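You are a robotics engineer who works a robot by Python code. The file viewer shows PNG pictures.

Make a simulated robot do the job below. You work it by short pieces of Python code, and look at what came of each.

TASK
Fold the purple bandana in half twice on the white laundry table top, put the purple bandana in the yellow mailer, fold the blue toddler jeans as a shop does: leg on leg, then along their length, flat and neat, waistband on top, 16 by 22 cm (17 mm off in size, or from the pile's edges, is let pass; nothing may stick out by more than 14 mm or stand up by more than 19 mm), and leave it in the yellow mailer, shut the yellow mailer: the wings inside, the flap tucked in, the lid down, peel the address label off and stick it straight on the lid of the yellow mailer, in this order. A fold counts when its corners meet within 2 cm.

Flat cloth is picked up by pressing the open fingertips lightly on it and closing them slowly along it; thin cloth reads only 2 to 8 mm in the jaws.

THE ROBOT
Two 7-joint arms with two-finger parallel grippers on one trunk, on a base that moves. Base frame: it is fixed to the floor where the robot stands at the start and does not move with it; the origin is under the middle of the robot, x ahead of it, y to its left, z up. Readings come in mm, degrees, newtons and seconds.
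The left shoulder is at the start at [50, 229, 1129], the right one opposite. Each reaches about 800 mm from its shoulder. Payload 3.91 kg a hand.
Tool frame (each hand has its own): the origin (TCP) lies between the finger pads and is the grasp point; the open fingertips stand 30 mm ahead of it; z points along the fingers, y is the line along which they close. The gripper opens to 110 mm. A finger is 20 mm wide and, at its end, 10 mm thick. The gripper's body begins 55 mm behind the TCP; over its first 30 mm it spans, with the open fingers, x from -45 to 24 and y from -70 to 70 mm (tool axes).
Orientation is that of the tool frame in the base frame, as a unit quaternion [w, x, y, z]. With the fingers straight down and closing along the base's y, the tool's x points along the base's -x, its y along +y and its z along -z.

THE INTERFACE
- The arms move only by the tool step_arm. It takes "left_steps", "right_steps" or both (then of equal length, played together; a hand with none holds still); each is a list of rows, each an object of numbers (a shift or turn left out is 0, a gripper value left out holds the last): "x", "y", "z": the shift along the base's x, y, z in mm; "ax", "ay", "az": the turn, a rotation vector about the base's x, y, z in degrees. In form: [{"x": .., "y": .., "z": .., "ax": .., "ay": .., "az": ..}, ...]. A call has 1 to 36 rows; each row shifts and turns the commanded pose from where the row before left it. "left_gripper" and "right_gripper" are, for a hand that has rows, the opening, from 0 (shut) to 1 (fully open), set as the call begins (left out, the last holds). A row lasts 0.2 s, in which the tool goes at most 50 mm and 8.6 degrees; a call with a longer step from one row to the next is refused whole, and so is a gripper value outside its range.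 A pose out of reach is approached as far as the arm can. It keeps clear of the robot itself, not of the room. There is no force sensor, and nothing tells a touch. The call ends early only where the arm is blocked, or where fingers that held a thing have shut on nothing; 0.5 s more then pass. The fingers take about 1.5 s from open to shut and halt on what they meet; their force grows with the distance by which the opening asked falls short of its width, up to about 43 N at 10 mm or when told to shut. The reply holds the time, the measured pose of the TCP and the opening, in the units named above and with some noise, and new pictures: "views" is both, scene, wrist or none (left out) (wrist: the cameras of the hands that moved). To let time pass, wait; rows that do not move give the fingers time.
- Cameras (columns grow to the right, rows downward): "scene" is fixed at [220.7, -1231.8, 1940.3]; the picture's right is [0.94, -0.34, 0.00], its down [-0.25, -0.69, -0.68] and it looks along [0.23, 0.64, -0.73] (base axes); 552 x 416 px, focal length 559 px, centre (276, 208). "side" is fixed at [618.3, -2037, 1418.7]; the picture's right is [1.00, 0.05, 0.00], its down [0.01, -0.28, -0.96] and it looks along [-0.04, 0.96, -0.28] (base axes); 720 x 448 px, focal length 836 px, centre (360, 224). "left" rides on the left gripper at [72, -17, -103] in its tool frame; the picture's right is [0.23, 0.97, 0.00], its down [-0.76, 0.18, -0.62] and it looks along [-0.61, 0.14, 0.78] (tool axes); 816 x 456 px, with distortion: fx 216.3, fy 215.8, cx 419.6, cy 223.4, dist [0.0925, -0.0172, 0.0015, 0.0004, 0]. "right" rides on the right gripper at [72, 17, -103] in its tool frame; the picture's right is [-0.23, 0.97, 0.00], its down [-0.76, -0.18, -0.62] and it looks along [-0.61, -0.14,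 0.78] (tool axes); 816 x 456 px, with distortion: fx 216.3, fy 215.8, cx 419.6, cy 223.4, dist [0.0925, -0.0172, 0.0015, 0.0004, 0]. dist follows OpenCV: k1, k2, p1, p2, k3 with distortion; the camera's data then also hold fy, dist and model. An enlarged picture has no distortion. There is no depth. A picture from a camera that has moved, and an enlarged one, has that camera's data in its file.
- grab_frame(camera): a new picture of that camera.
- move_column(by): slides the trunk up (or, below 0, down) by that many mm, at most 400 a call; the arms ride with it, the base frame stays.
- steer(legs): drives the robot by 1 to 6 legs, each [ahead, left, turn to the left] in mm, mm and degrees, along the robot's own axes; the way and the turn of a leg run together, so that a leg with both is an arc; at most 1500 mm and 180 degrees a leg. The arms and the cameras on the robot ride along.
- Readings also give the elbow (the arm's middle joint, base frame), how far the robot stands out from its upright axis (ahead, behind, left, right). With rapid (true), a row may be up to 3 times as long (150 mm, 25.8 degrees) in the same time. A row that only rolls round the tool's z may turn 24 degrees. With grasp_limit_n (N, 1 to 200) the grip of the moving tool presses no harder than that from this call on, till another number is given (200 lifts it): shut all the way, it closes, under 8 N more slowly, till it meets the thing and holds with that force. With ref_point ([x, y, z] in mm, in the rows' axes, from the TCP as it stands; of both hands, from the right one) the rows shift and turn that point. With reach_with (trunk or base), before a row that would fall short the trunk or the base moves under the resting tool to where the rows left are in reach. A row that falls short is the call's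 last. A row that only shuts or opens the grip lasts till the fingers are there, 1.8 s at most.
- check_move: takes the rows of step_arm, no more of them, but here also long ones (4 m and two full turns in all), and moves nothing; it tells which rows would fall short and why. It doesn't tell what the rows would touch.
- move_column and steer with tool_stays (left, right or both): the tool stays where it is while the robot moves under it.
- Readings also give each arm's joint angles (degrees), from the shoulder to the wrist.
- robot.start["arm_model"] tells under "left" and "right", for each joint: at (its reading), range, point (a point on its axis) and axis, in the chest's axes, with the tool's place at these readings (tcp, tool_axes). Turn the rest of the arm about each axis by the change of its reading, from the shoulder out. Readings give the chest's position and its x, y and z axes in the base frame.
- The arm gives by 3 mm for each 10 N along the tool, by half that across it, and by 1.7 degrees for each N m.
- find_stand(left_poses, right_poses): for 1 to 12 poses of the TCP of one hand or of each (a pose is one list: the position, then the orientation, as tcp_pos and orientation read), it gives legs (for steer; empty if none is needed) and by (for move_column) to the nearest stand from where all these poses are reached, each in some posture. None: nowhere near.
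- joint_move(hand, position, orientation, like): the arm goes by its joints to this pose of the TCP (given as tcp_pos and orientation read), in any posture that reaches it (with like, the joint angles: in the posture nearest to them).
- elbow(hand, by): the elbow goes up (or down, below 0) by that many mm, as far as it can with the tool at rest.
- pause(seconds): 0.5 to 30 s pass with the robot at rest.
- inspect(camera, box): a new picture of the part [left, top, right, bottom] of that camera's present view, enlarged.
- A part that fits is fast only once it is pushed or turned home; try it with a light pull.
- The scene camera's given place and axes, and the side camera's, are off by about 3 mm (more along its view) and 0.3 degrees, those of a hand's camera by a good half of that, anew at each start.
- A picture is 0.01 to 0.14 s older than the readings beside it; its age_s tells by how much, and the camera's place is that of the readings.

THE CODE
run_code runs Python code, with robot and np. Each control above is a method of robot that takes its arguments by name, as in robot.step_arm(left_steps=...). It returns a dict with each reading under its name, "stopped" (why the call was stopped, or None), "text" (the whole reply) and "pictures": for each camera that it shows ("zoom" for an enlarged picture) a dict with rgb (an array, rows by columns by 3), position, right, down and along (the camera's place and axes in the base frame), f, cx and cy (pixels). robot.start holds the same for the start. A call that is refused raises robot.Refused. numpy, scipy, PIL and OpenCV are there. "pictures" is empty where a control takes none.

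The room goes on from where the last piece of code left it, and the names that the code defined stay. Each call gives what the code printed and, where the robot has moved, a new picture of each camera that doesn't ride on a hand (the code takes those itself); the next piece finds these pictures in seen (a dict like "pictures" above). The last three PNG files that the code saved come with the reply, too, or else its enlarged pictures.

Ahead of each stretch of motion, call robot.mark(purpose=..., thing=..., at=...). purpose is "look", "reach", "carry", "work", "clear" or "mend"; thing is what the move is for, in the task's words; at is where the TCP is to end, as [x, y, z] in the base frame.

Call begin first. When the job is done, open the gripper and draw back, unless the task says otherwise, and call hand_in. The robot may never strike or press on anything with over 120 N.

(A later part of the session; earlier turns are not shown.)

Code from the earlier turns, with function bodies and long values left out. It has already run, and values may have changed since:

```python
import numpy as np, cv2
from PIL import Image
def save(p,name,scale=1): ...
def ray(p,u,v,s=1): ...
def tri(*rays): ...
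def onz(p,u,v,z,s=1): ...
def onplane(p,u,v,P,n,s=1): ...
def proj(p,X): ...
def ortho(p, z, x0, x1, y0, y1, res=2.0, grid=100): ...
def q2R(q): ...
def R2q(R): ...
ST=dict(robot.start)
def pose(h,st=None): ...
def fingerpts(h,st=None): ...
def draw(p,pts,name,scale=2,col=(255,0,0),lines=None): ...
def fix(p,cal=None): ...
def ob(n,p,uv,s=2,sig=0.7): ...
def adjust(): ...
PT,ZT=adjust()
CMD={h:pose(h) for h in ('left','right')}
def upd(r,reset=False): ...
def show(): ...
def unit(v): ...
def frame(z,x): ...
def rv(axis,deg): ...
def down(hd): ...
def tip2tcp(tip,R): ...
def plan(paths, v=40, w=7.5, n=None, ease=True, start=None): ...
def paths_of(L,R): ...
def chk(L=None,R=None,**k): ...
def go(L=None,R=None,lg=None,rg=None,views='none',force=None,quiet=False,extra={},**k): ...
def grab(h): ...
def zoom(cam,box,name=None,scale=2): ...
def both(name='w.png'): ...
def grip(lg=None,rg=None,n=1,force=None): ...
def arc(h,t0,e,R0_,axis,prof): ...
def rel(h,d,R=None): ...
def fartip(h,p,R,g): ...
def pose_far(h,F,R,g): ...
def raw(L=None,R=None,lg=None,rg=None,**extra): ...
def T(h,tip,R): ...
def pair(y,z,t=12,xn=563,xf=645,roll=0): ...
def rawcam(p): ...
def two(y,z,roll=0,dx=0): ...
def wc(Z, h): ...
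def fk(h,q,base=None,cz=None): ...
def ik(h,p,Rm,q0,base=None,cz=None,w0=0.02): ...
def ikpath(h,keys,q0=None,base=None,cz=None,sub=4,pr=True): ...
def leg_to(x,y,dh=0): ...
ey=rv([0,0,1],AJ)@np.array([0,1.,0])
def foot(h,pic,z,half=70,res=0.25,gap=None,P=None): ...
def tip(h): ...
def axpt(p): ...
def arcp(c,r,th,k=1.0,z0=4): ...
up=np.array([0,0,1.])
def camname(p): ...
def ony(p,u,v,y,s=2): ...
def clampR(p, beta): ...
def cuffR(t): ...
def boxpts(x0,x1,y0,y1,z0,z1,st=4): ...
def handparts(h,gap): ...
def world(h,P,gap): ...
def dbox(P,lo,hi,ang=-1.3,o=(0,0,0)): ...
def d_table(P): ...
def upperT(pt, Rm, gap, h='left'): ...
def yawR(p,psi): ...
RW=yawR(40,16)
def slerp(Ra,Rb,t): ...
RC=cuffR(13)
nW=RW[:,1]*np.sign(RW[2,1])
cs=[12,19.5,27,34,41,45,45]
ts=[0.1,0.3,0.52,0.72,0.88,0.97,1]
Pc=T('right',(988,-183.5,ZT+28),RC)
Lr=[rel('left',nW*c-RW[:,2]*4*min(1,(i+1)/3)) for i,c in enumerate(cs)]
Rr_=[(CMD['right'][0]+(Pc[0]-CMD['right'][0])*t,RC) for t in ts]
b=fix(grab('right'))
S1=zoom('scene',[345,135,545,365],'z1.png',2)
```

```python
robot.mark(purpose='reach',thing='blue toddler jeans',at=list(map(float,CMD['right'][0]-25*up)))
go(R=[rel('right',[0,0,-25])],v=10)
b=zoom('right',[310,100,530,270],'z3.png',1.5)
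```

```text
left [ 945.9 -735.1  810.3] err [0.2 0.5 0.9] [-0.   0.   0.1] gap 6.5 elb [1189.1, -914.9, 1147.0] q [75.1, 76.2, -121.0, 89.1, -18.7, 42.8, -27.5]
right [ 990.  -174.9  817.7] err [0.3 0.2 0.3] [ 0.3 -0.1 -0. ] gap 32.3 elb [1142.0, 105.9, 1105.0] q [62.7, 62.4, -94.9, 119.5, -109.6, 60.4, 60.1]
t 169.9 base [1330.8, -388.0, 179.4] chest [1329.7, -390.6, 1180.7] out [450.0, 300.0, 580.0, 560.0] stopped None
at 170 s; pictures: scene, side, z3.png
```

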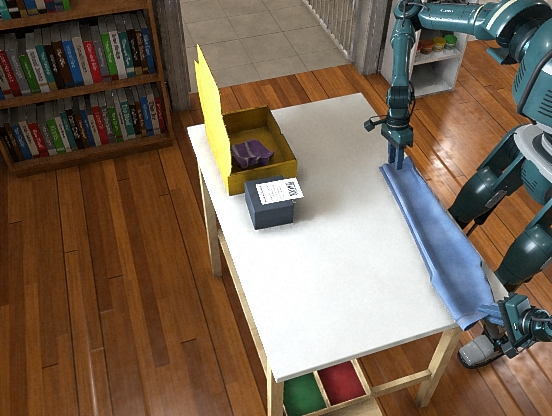

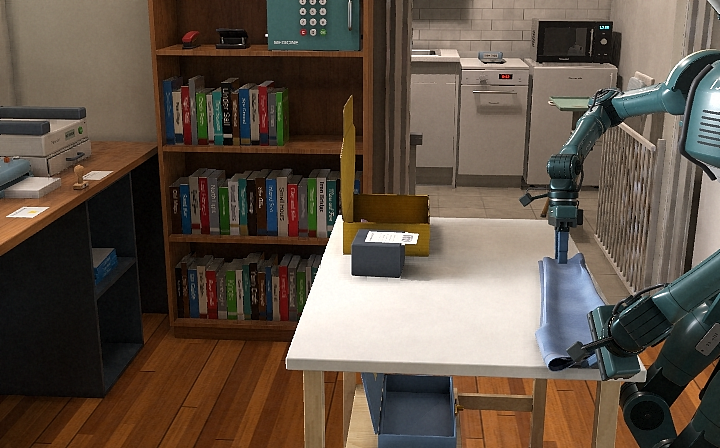

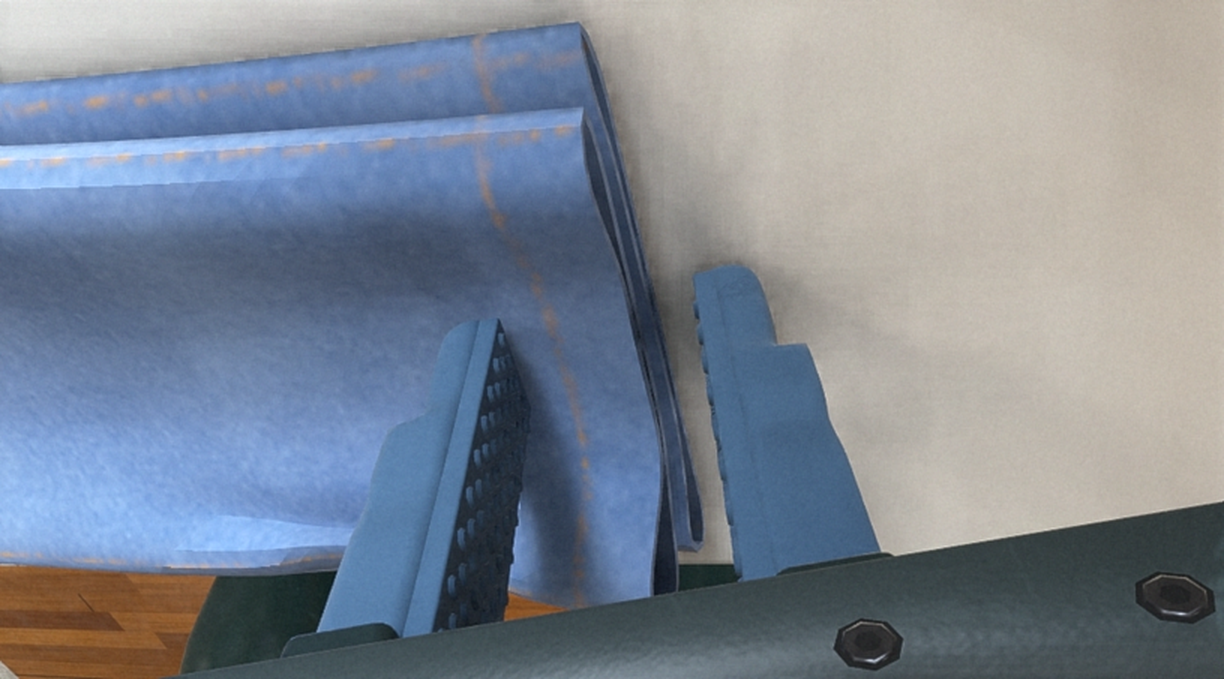

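```python
raw(R=[rel('right',[0,0,-3.5])])
b=zoom('right',[310,100,530,270],'z3.png',1.5)
```

```text
left [ 946.2 -735.1  810.2] err [0.5 0.5 0.8] [-0.   0.   0.1] gap 6.5 elb [1189.1, -914.9, 1147.0] q [75.2, 76.3, -121.0, 89.2, -18.8, 42.8, -27.4]
right [ 989.9 -175.   817.4] err [0.2 0.1 3.5] [ 0.3  0.2 -0.2] gap 32.3 elb [1140.0, 106.0, 1109.0] q [64.8, 62.3, -97.3, 119.5, -109.4, 59.6, 60.6]
t 170.4 base [1330.9, -388.0, 179.4] chest [1330.2, -390.9, 1179.9] out [450.0, 300.0, 580.0, 560.0] stopped None
at 170 s; pictures: scene, side, z3.png
```

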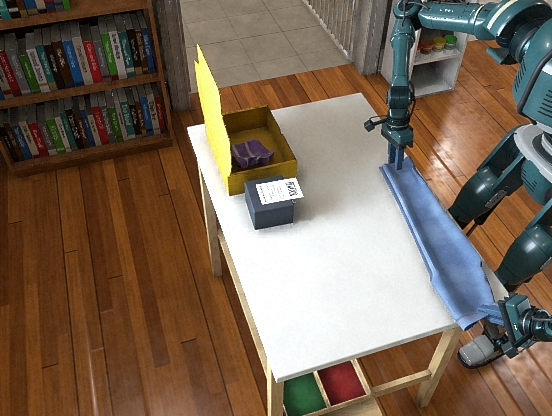

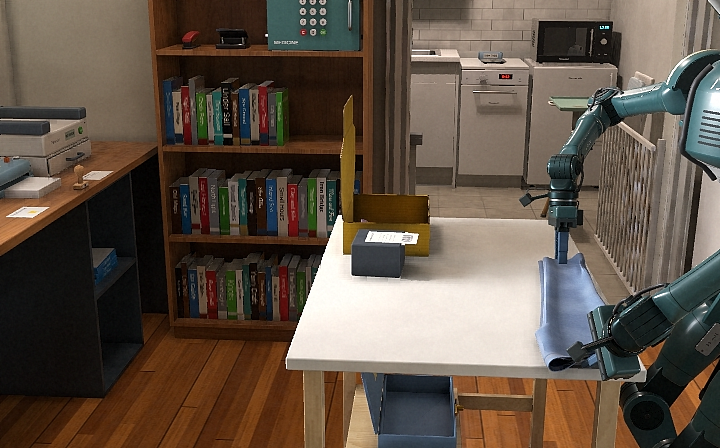

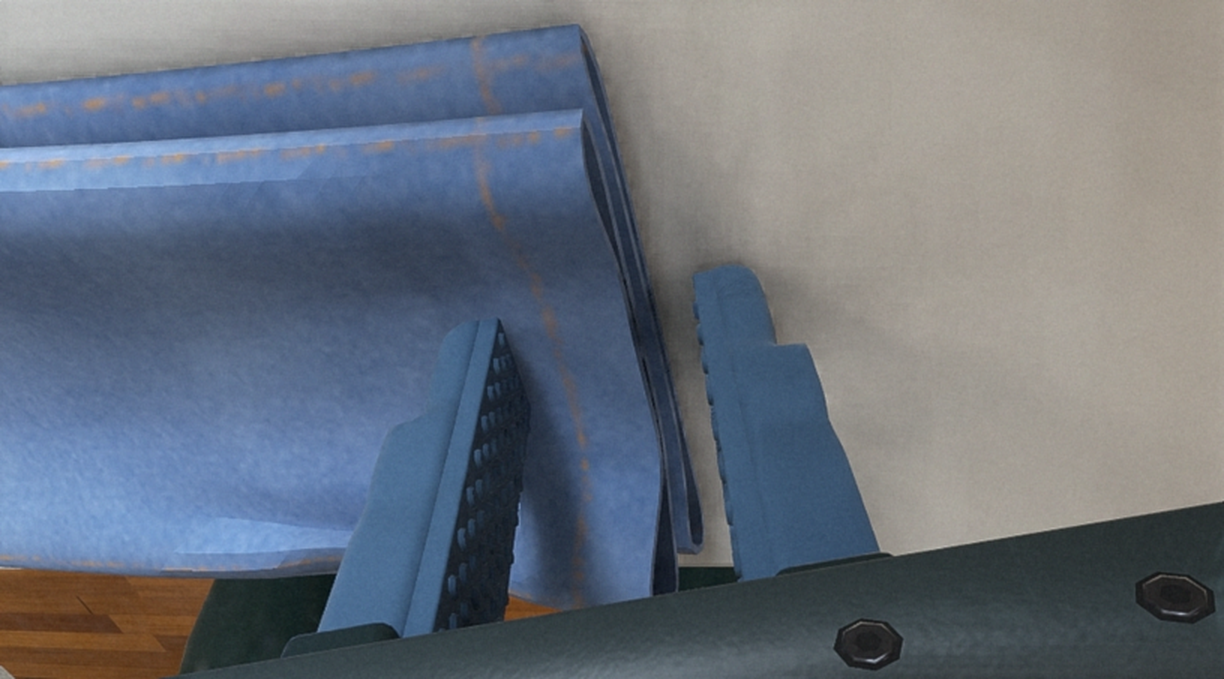

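```python
dC=RC[:,1]*np.sign(-RC[1,1])
robot.mark(purpose='reach',thing='blue toddler jeans',at=list(map(float,CMD['right'][0]+dC*11.5)))
raw(R=[rel('right',dC*c) for c in (9,11.5,11.5,11.5)],rg=0)
b=zoom('right',[310,100,530,270],'z3.png',1.5)
S2=zoom('side',[520,220,610,290],'z2.png',1.5)
```

```text
left [ 946.2 -735.3  810.3] err [0.5 0.3 0.9] [-0.   0.   0.1] gap 6.5 elb [1190.1, -915.1, 1147.0] q [75.2, 76.3, -121.0, 89.2, -18.8, 42.8, -27.4]
right [ 988.7 -187.5  820.5] err [-0.7 -1.2  4. ] [-0.3  0.1  0.1] gap 3.4 elb [1131.9, 101.0, 1105.8] q [64.9, 60.6, -96.7, 119.7, -109.4, 60.1, 62.1]
t 171.4 base [1330.8, -388.0, 179.4] chest [1330.1, -390.9, 1179.8] out [450.0, 300.0, 580.0, 550.0] stopped None
at 171 s; pictures: scene, side, z3.png, z2.png
```

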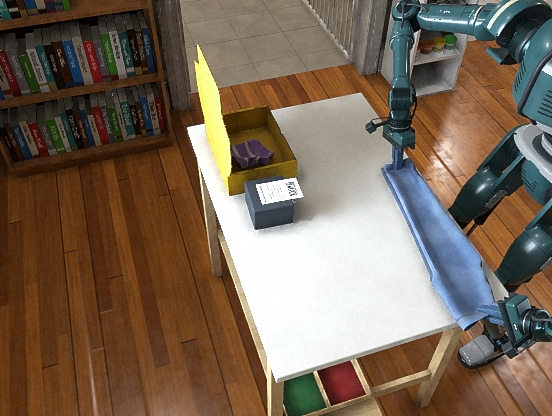

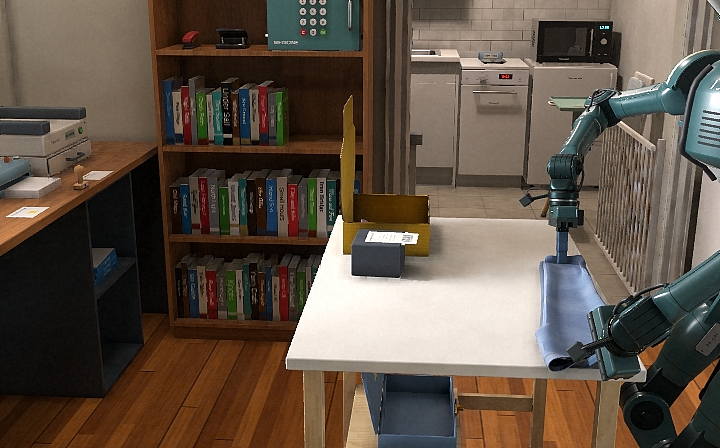

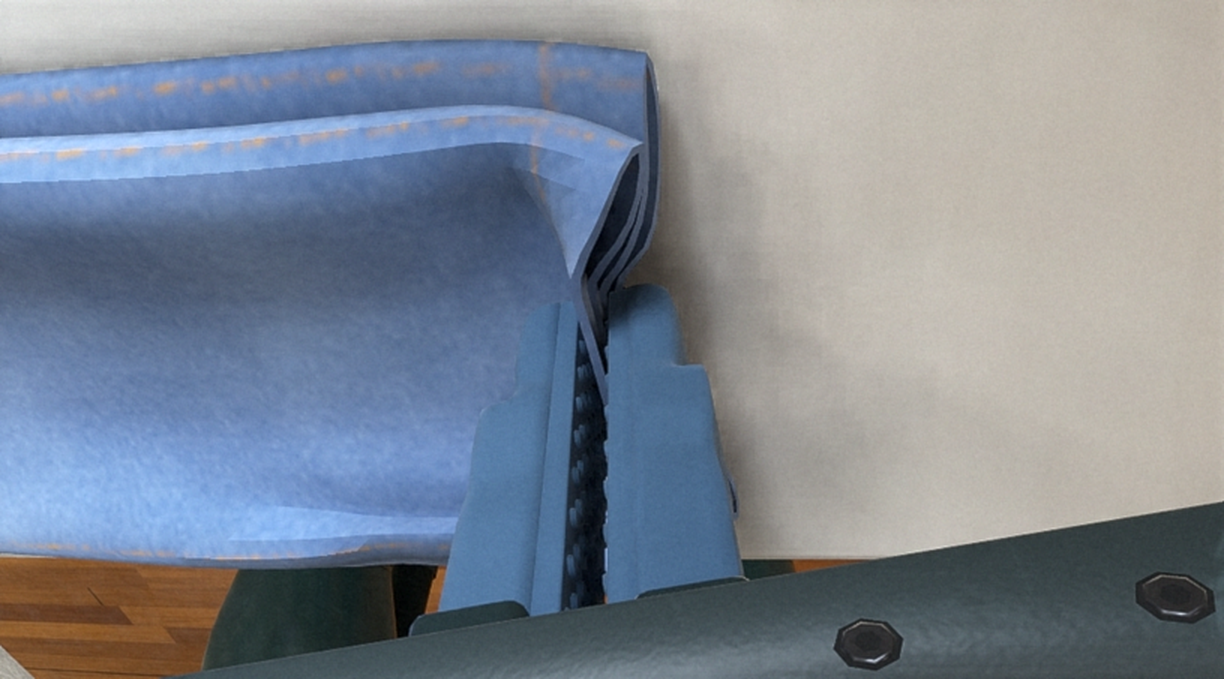

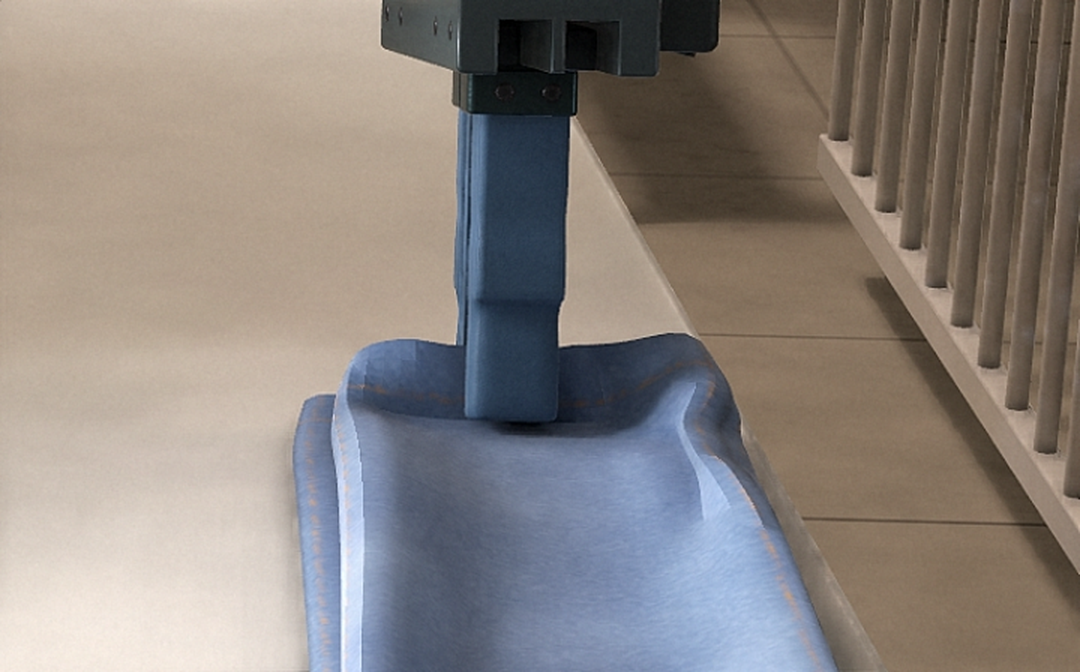

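```python
tL,tR=tip('left'),tip('right'); print(tL,tR)
RW1=slerp(RW,clampR(50,16),0.4)
Lk=[T('left',tL+[0,1,20],RW),T('left',tL+[0,18,65],RW1)]
Rk=[T('right',tR+[0,-2,20],RC),T('right',tR+[0,-20,70],RC)]
robot.mark(purpose='carry',thing='blue toddler jeans',at=list(map(float,Lk[-1][0])))
go(L=Lk,R=Rk,v=20)
b=zoom('right',[270,60,570,290],'z3.png',1.5)
S1=zoom('scene',[345,115,545,345],'z1.png',2)
```

```text
[ 936.89557697 -714.56958365  791.70965884] [ 986.99724965 -196.11223855  783.70788033]
left [ 947.5 -715.3  877.1] err [0.6 0.7 0.6] [-0.  -0.1  0.2] gap 6.5 elb [1231.1, -925.9, 1167.2] q [86.5, 85.1, -119.3, 104.1, -40.4, 41.0, -7.7]
right [ 988.6 -207.7  890.9] err [-0.1 -0.   0.4] [ 0.1 -0.   0.1] gap 3.4 elb [1122.0, 100.2, 1125.0] q [71.5, 60.2, -91.2, 126.5, -102.6, 69.8, 67.2]
t 173.7 base [1330.8, -388.0, 179.4] chest [1329.6, -390.4, 1179.9] out [450.0, 300.0, 590.0, 540.0] stopped None
at 174 s; pictures: scene, side, z3.png, z1.png
```

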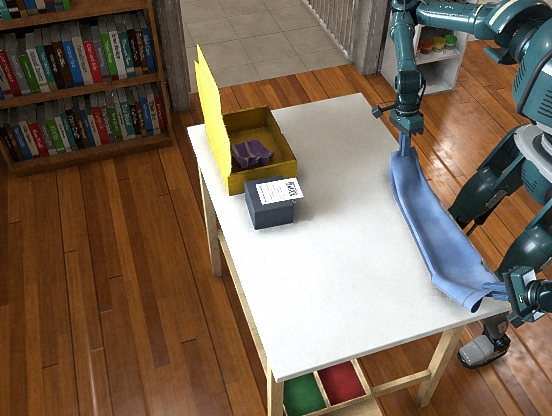

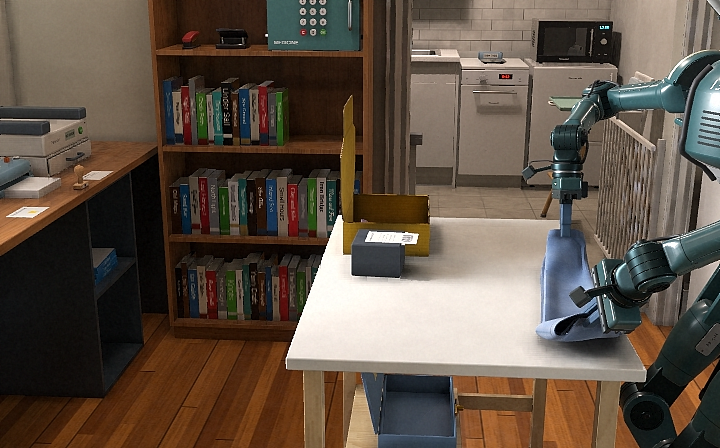

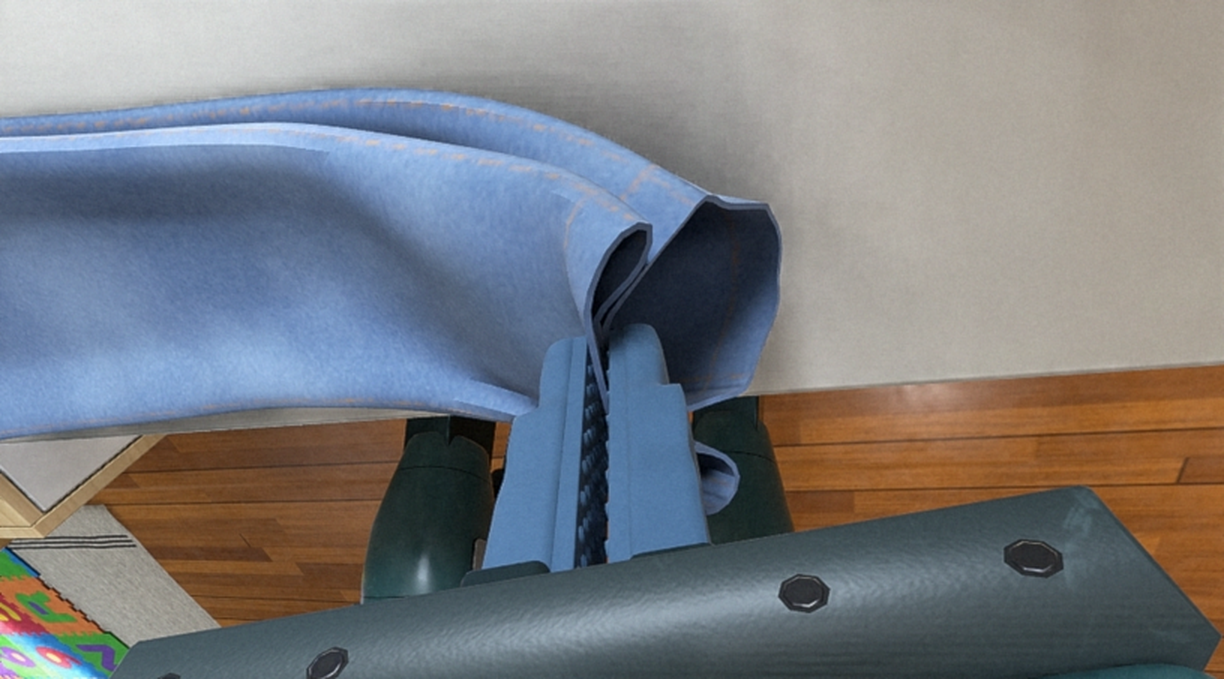

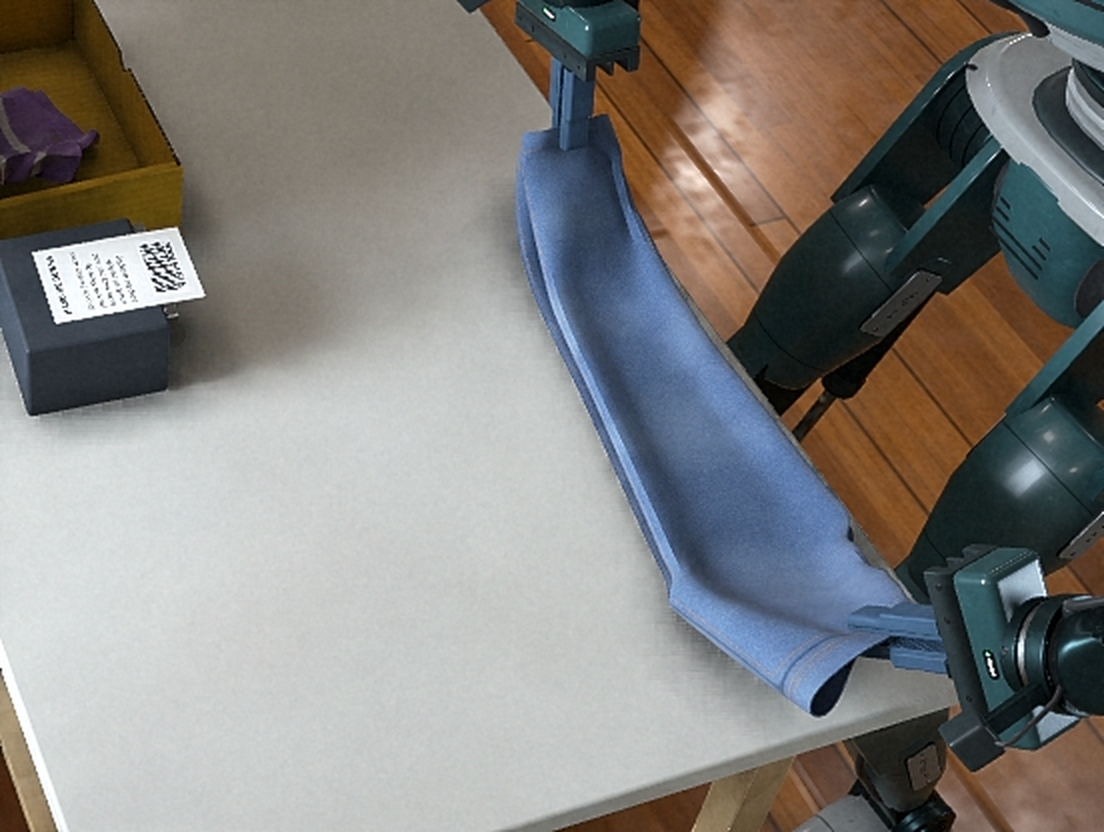

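```python
RW2=clampR(60,16); RC2=cuffR(22)
Lk=[T('left',(937,-660,935),slerp(RW1,RW2,0.5)),T('left',(925,-598,1025),slerp(RW1,RW2,0.9)),T('left',(875,-485,1115),RW2),T('left',(850,-420,1135),RW2)]
Rk=[T('right',(987,-255,930),slerp(RC,RC2,0.3)),T('right',(975,-295,1010),RC2),T('right',(927,-195,1075),RC2),T('right',(904,-140,1085),RC2)]
r=chk(L=Lk,R=Rk,v=30)
if 'every row' in r['text']:
    robot.mark(purpose='carry',thing='blue toddler jeans',at=list(map(float,Lk[-1][0])))
    go(L=Lk,R=Rk,v=30)
    a,b=both()
    S1=zoom('scene',[270,20,530,280],'z1.png',2)
    S2=zoom('side',[400,80,660,310],'z2.png',2)
```

```text
16 rows: every row is in reach
left [ 862.4 -433.1 1159.4] err [1.  0.  0.1] [-0.   0.1 -0.1] gap 6.5 elb [1050.0, -792.9, 1299.1] q [119.0, 38.1, -100.0, 105.4, -69.2, 58.5, 69.9]
right [ 905.6 -126.3 1120.4] err [-0.2  0.8 -0. ] [ 0.1 -0.2  0.2] gap 3.4 elb [1134.0, 112.0, 1191.9] q [93.2, 64.3, -72.0, 103.9, -66.9, 94.9, 45.3]
t 177.4 base [1330.8, -388.0, 179.4] chest [1329.5, -390.7, 1177.7] out [530.0, 300.0, 470.0, 570.0] stopped None
at 179 s; pictures: scene, side, w.png, z1.png, z2.png
```

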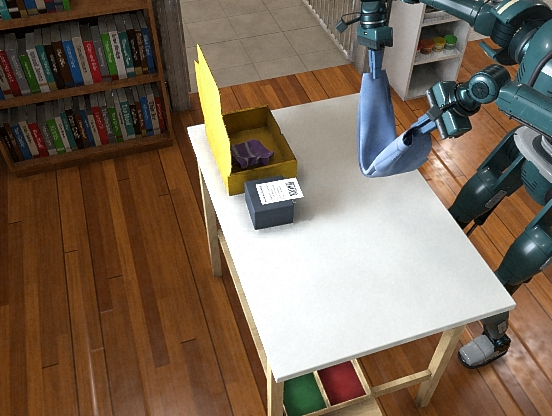

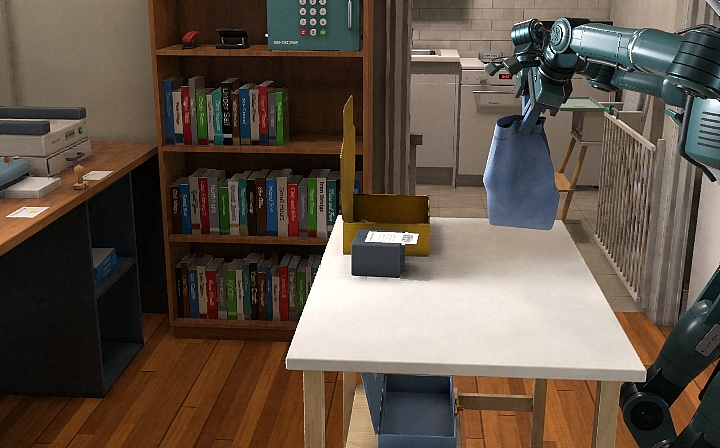

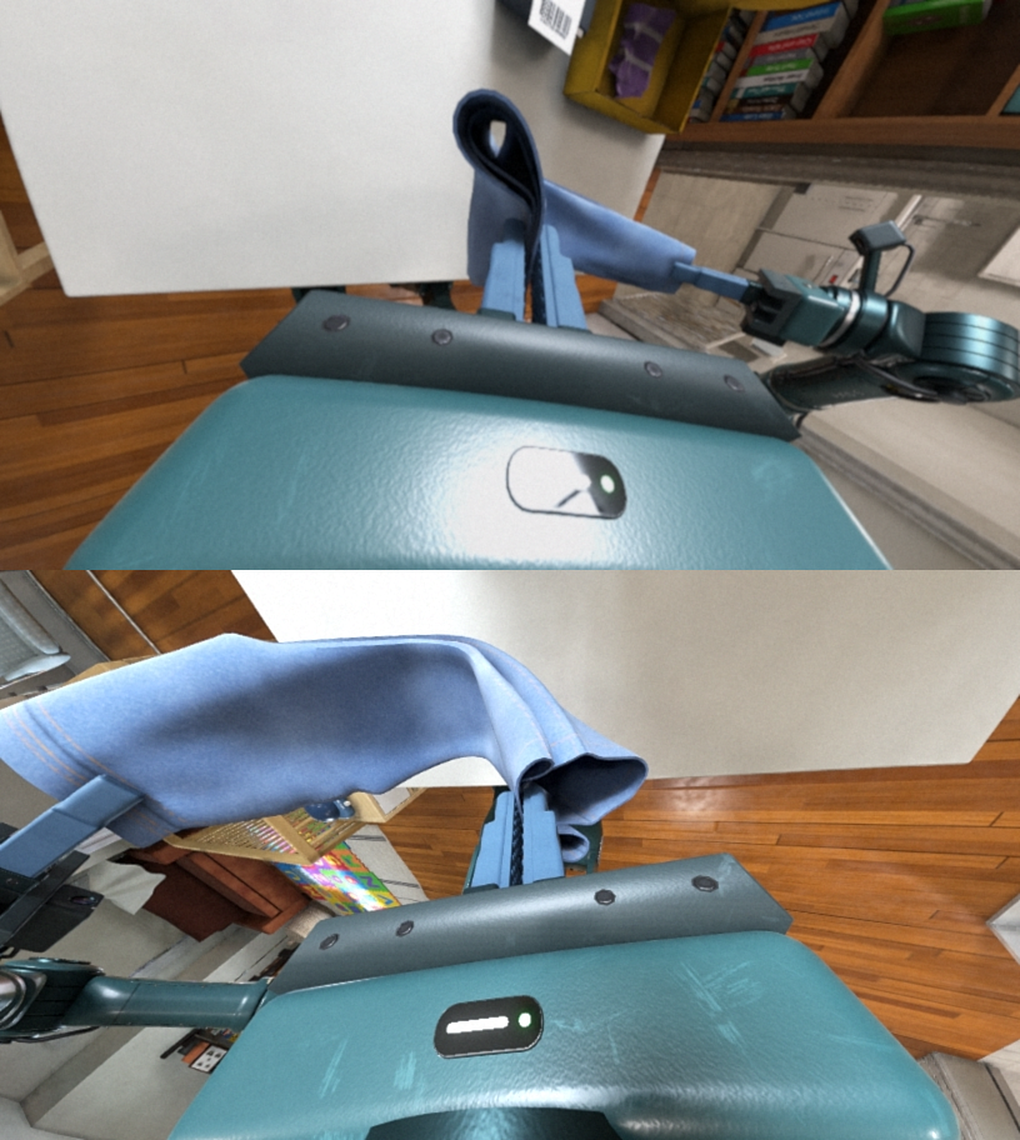

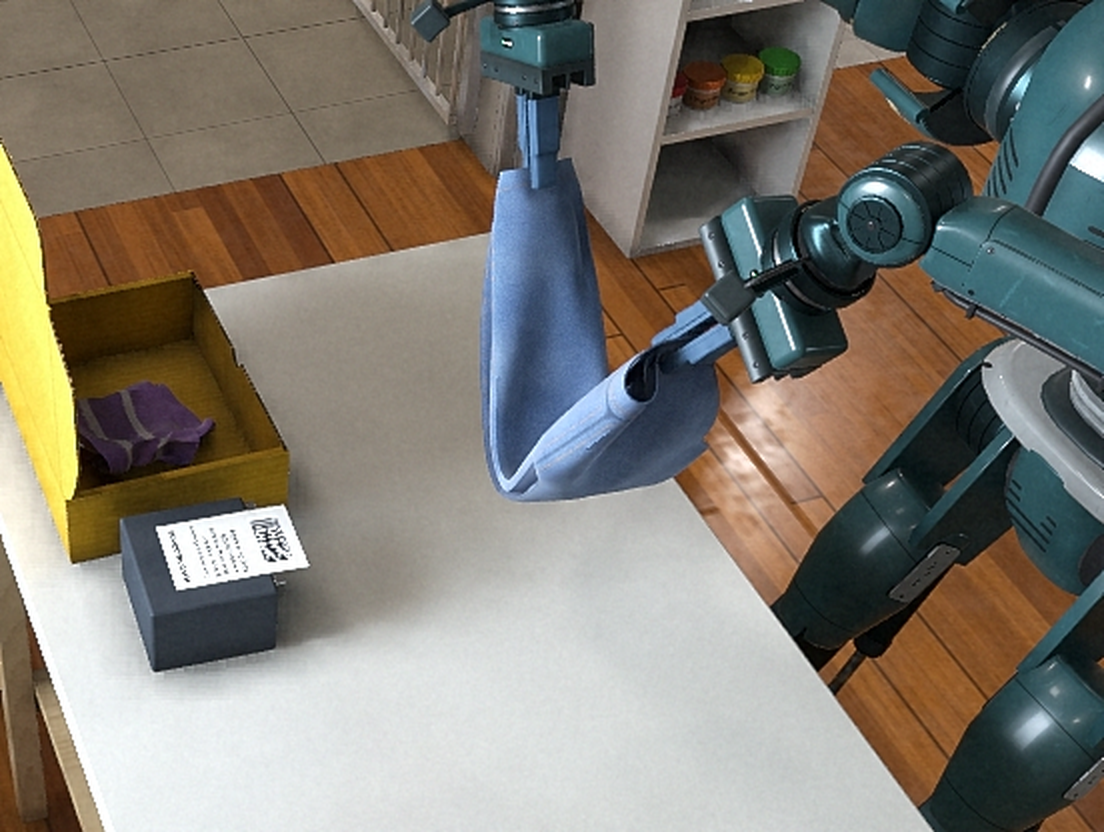

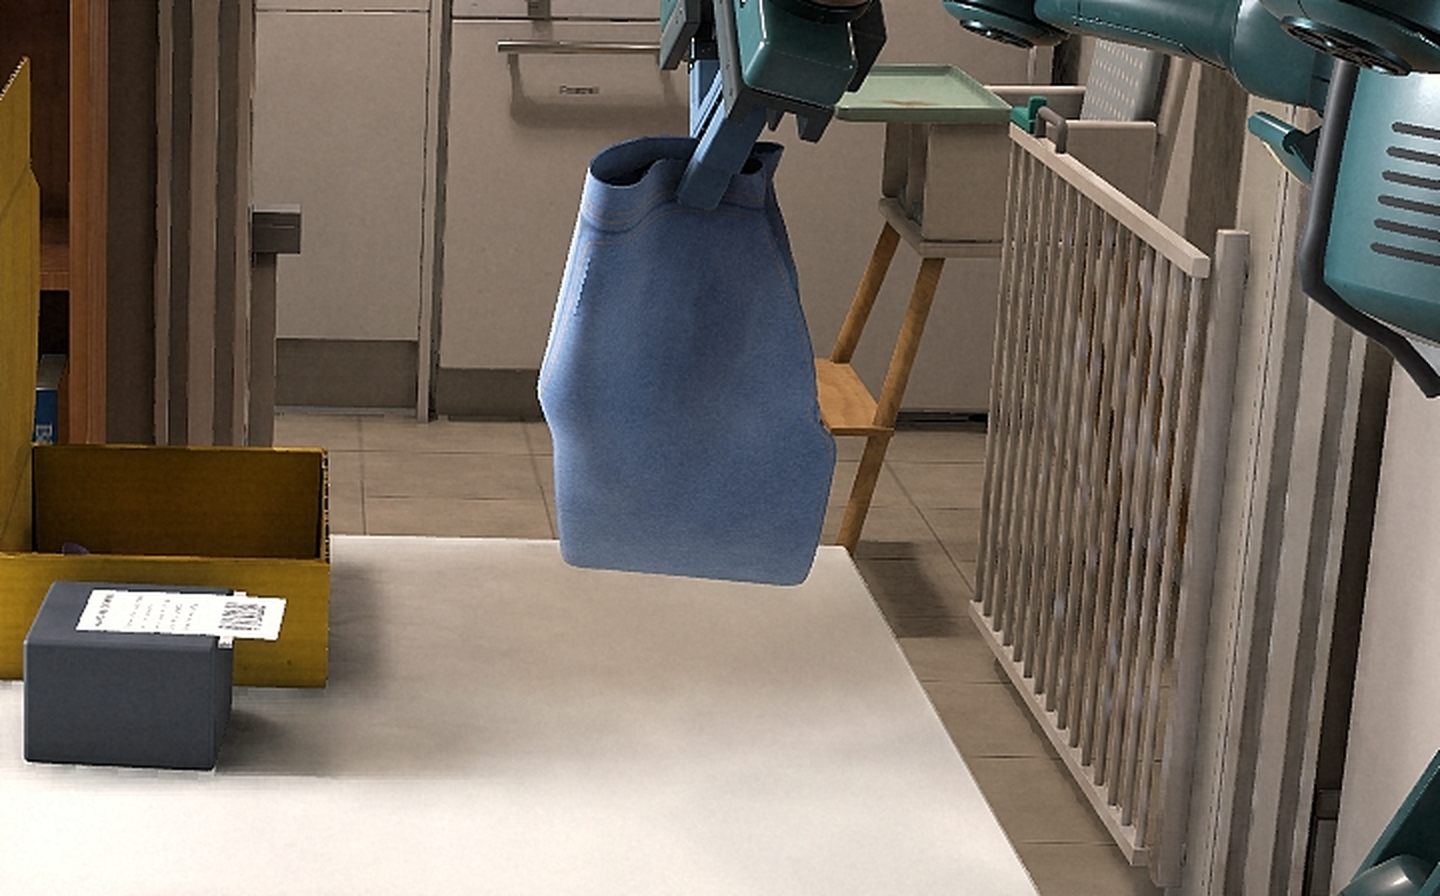

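```python
robot.mark(purpose='carry',thing='blue toddler jeans',at=[672,-225,1200])
r=robot.move_column(by=40); upd(r,True)
r=robot.steer(legs=[leg_to(1140,-182)]); upd(r,True); show()
if r['stopped']: print(r['text'][:600])
a,b=both()
S1=zoom('scene',[170,0,430,260],'z1.png',2)
S2=zoom('side',[320,60,600,300],'z2.png',2)
```

```text
left [ 751.4 -315.5 1199. ] err [0. 0. 0.] [0. 0. 0.] gap 6.5 elb [939.9, -675.0, 1339.9] q [118.9, 38.1, -100.4, 105.6, -69.4, 58.1, 69.9]
right [ 794.1   -9.8 1160.3] err [0. 0. 0.] [0. 0. 0.] gap 3.4 elb [1023.1, 228.9, 1234.3] q [93.2, 64.3, -72.3, 104.0, -67.1, 94.5, 45.2]
t 186.1 base [1217.0, -269.4, 179.5] chest [1219.0, -272.9, 1219.6] out [530.0, 300.0, 470.0, 570.0] stopped stopped in leg 1: the robot was blocked (the scanner: something stands in the base's way); the commanded pose is now the measured one
time: 186.1
left_tcp_pos: [751.4, -315.5, 1199.0]
left_orientation: [-0.133, -0.023, 0.957, 0.258]
left_finger_gap: 6.5
left_joint angles: [118.9, 38.1, -100.4, 105.6, -69.4, 58.1, 69.9]
left_elbow: [939.9, -675.0, 1339.9]
right_tcp_pos: [794.1, -9.8, 1160.3]
right_orientation: [0.0, 0.011, 0.982, -0.19]
right_finger_gap: 3.4
right_joint angles: [93.2, 64.3, -72.3, 104.0, -67.1, 94.5, 45.2]
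right_elbow: [1023.1, 228.9, 1234.3]
trunk travel left (down, up): [-440.0, 63.0]
robot x, y, heading: [1217.0, -269.4, 179.5]
stands out: [530.0, 300.0, 470.0, 570.0]
chest position: [1219.0, -272.9, 1219.
at 187 s; pictures: scene, side, w.png, z1.png, z2.png
```

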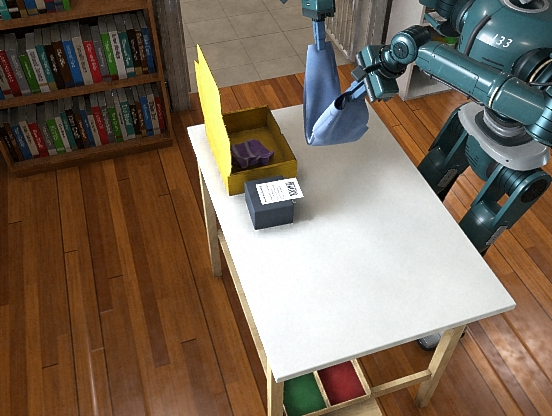

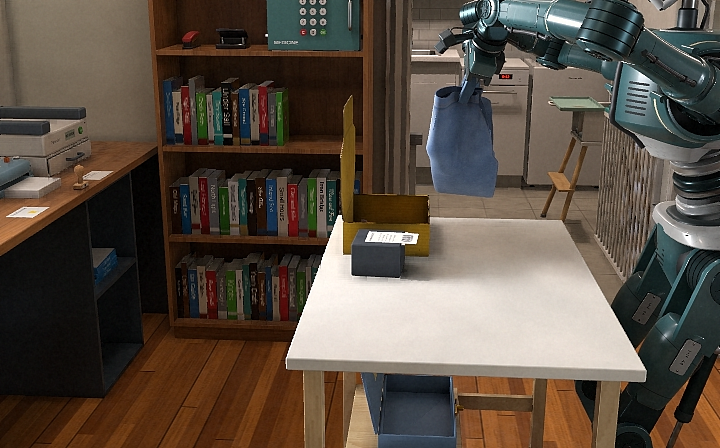

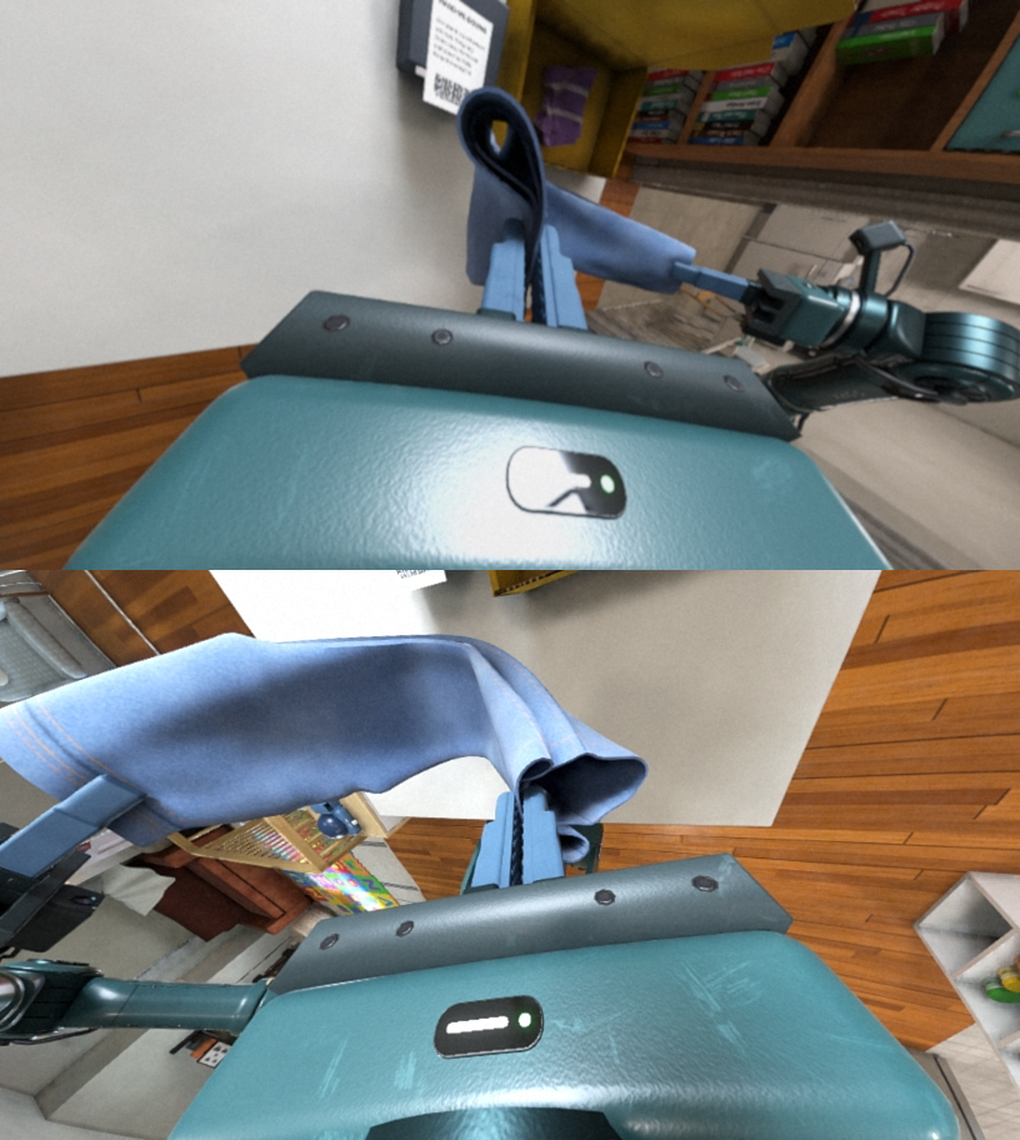

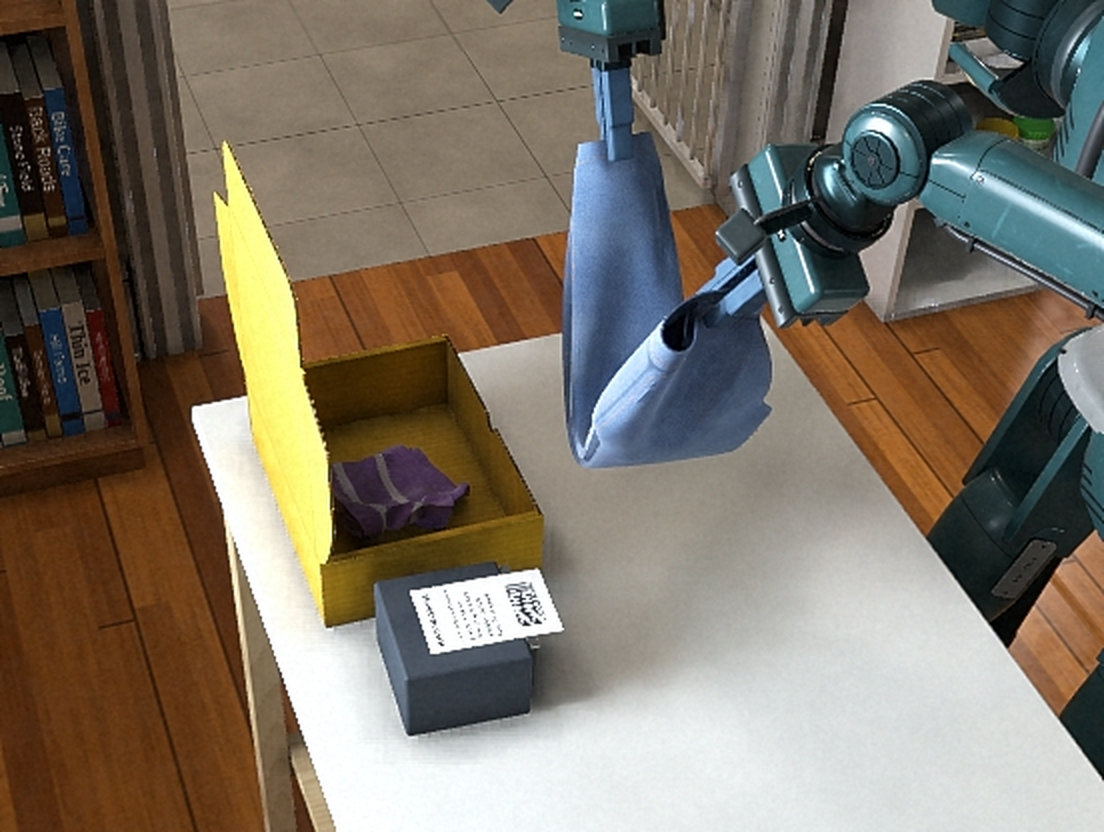

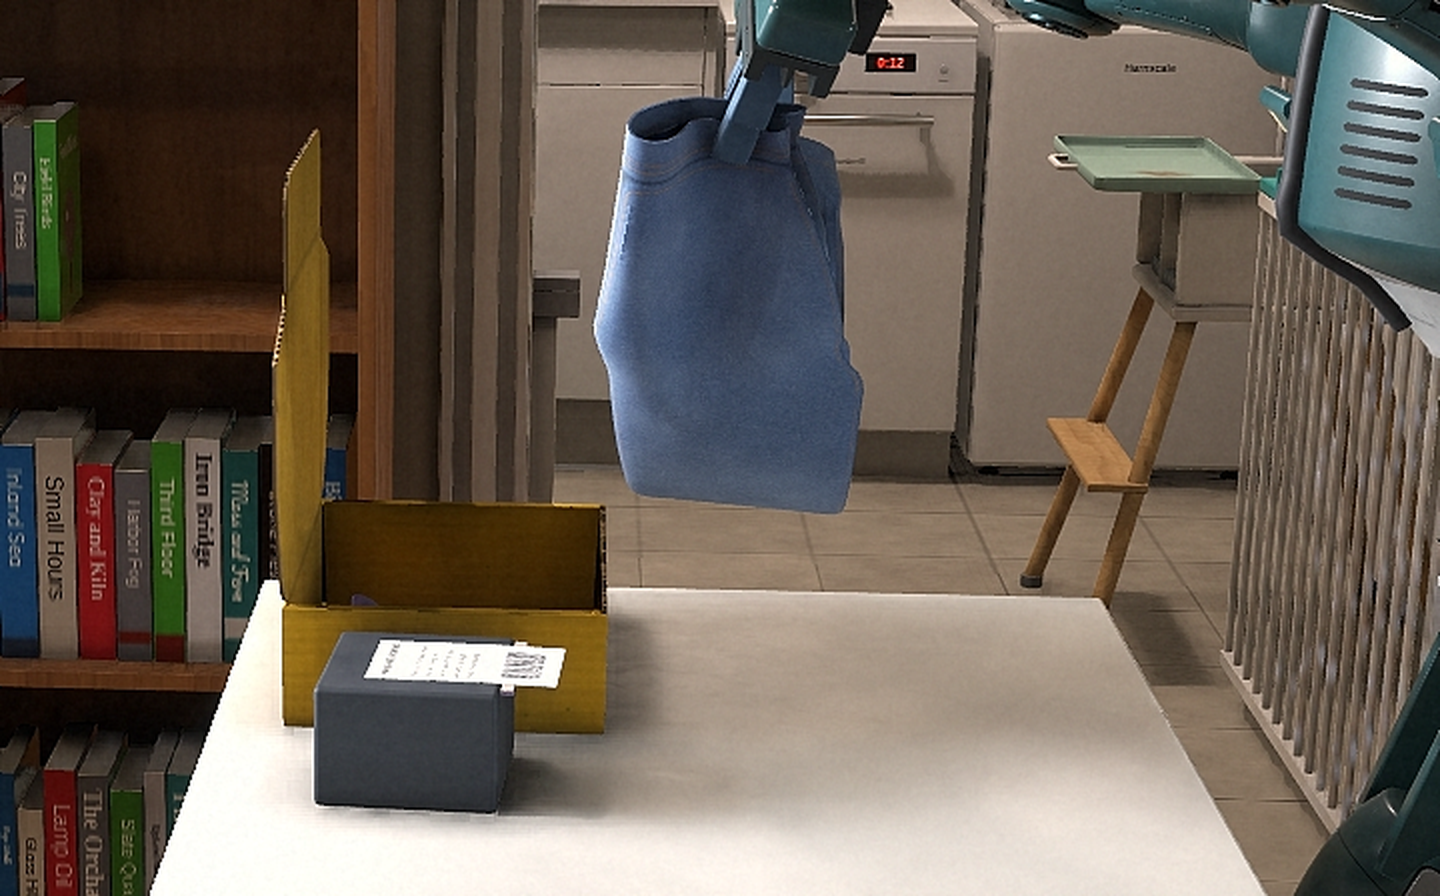

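```python
print(r['text'][600:1800])
Sb=zoom('side',[340,300,720,448],'z2.png',2)
Sc=zoom('scene',[250,230,552,416],'z1.png',2)
for k in ('stopped in leg 1','cut short'): print(k,ST.get(k))
```

```text
6]
chest axes: [[-1.0, 0.0091, -0.0002], [-0.0091, -1.0, 0.0], [-0.0002, 0.0, 1.0]]
stopped in leg 1: the robot was blocked (the scanner: something stands in the base's way); the commanded pose is now the measured one
stopped in leg 1 the robot was blocked (the scanner: something stands in the base's way); the commanded pose is now the measured one
cut short leg 3
at 187 s; pictures: z2.png, z1.png
```

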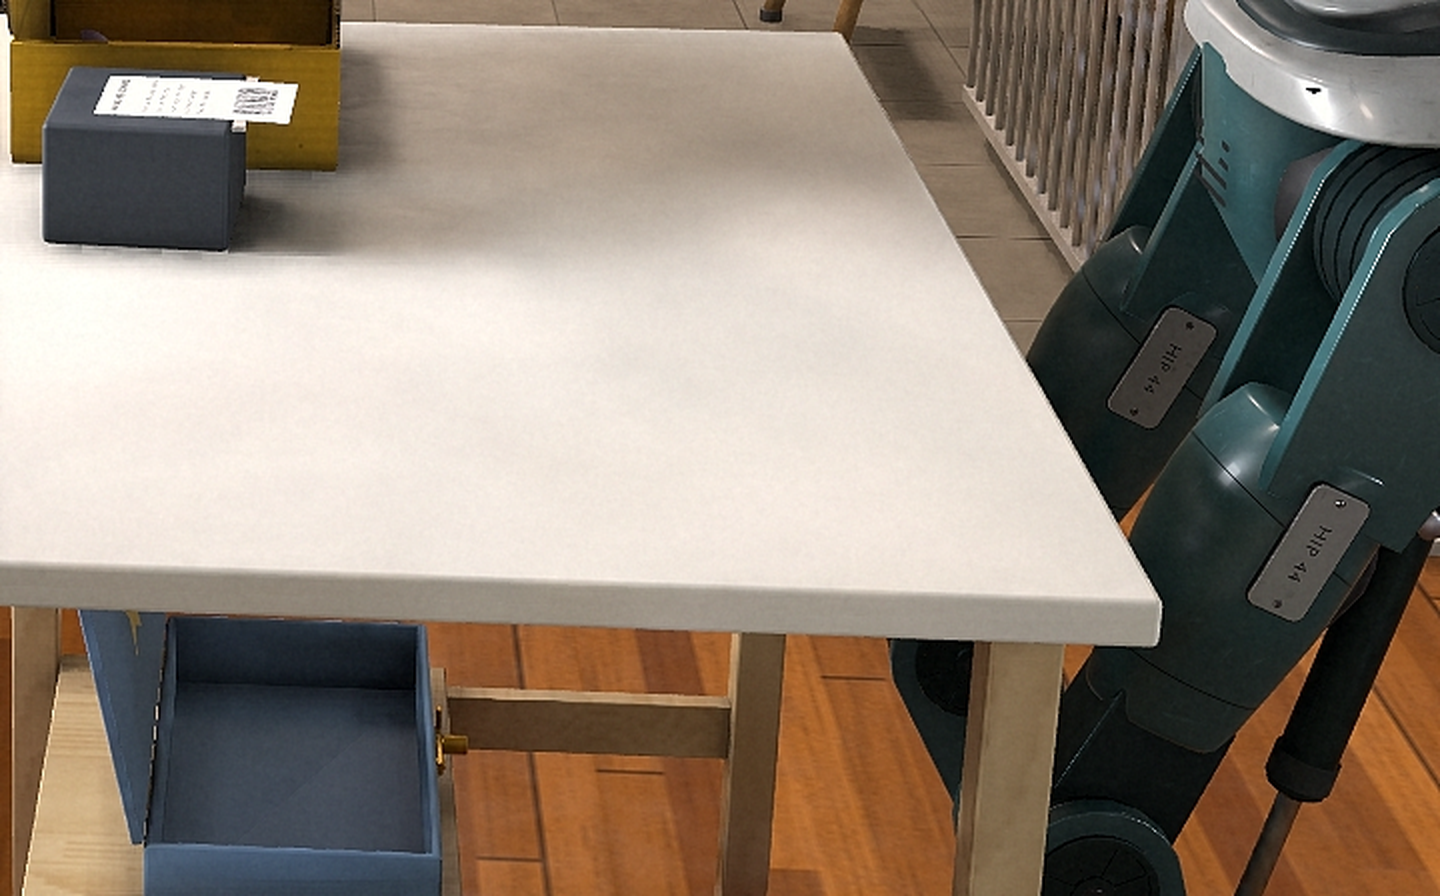

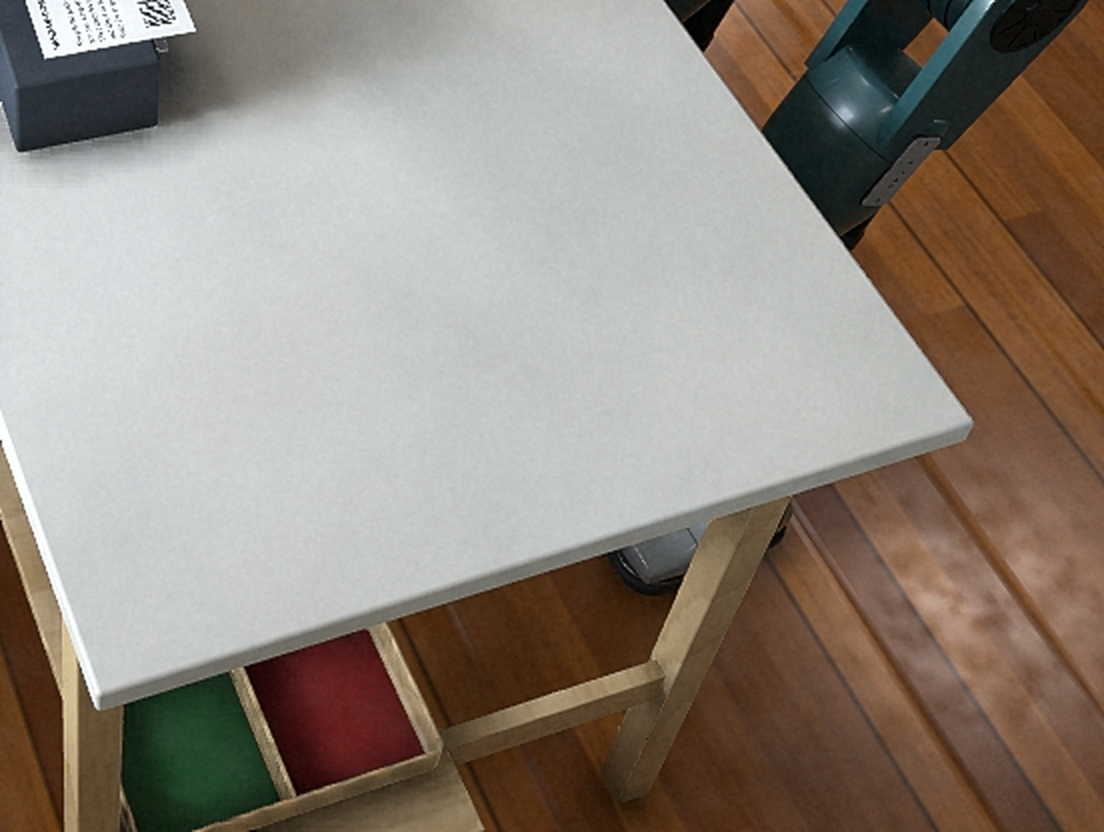

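```python
robot.mark(purpose='carry',thing='blue toddler jeans',at=[690,-232,1200])
r=robot.steer(legs=[[0,-80,0],[62,0,0]]); upd(r,True); show()
if r['stopped']: print(r['stopped'])
```

```text
left [ 752.  -235.9 1198.7] err [0. 0. 0.] [0. 0. 0.] gap 6.5 elb [940.0, -594.9, 1340.2] q [118.9, 38.1, -100.4, 105.6, -69.4, 58.0, 69.9]
right [ 795.    69.8 1160.4] err [0. 0. 0.] [0. 0. 0.] gap 3.4 elb [1023.1, 308.9, 1233.9] q [93.2, 64.3, -72.3, 104.0, -67.1, 94.5, 45.2]
t 189.9 base [1221.0, -195.0, 179.5] chest [1219.6, -192.9, 1219.8] out [530.0, 300.0, 470.0, 570.0] stopped stopped in leg 2: the robot was blocked (the scanner: something stands in the base's way); the commanded pose is now the measured one
stopped in leg 2: the robot was blocked (the scanner: something stands in the base's way); the commanded pose is now the measured one
at 190 s; pictures: scene, side
```

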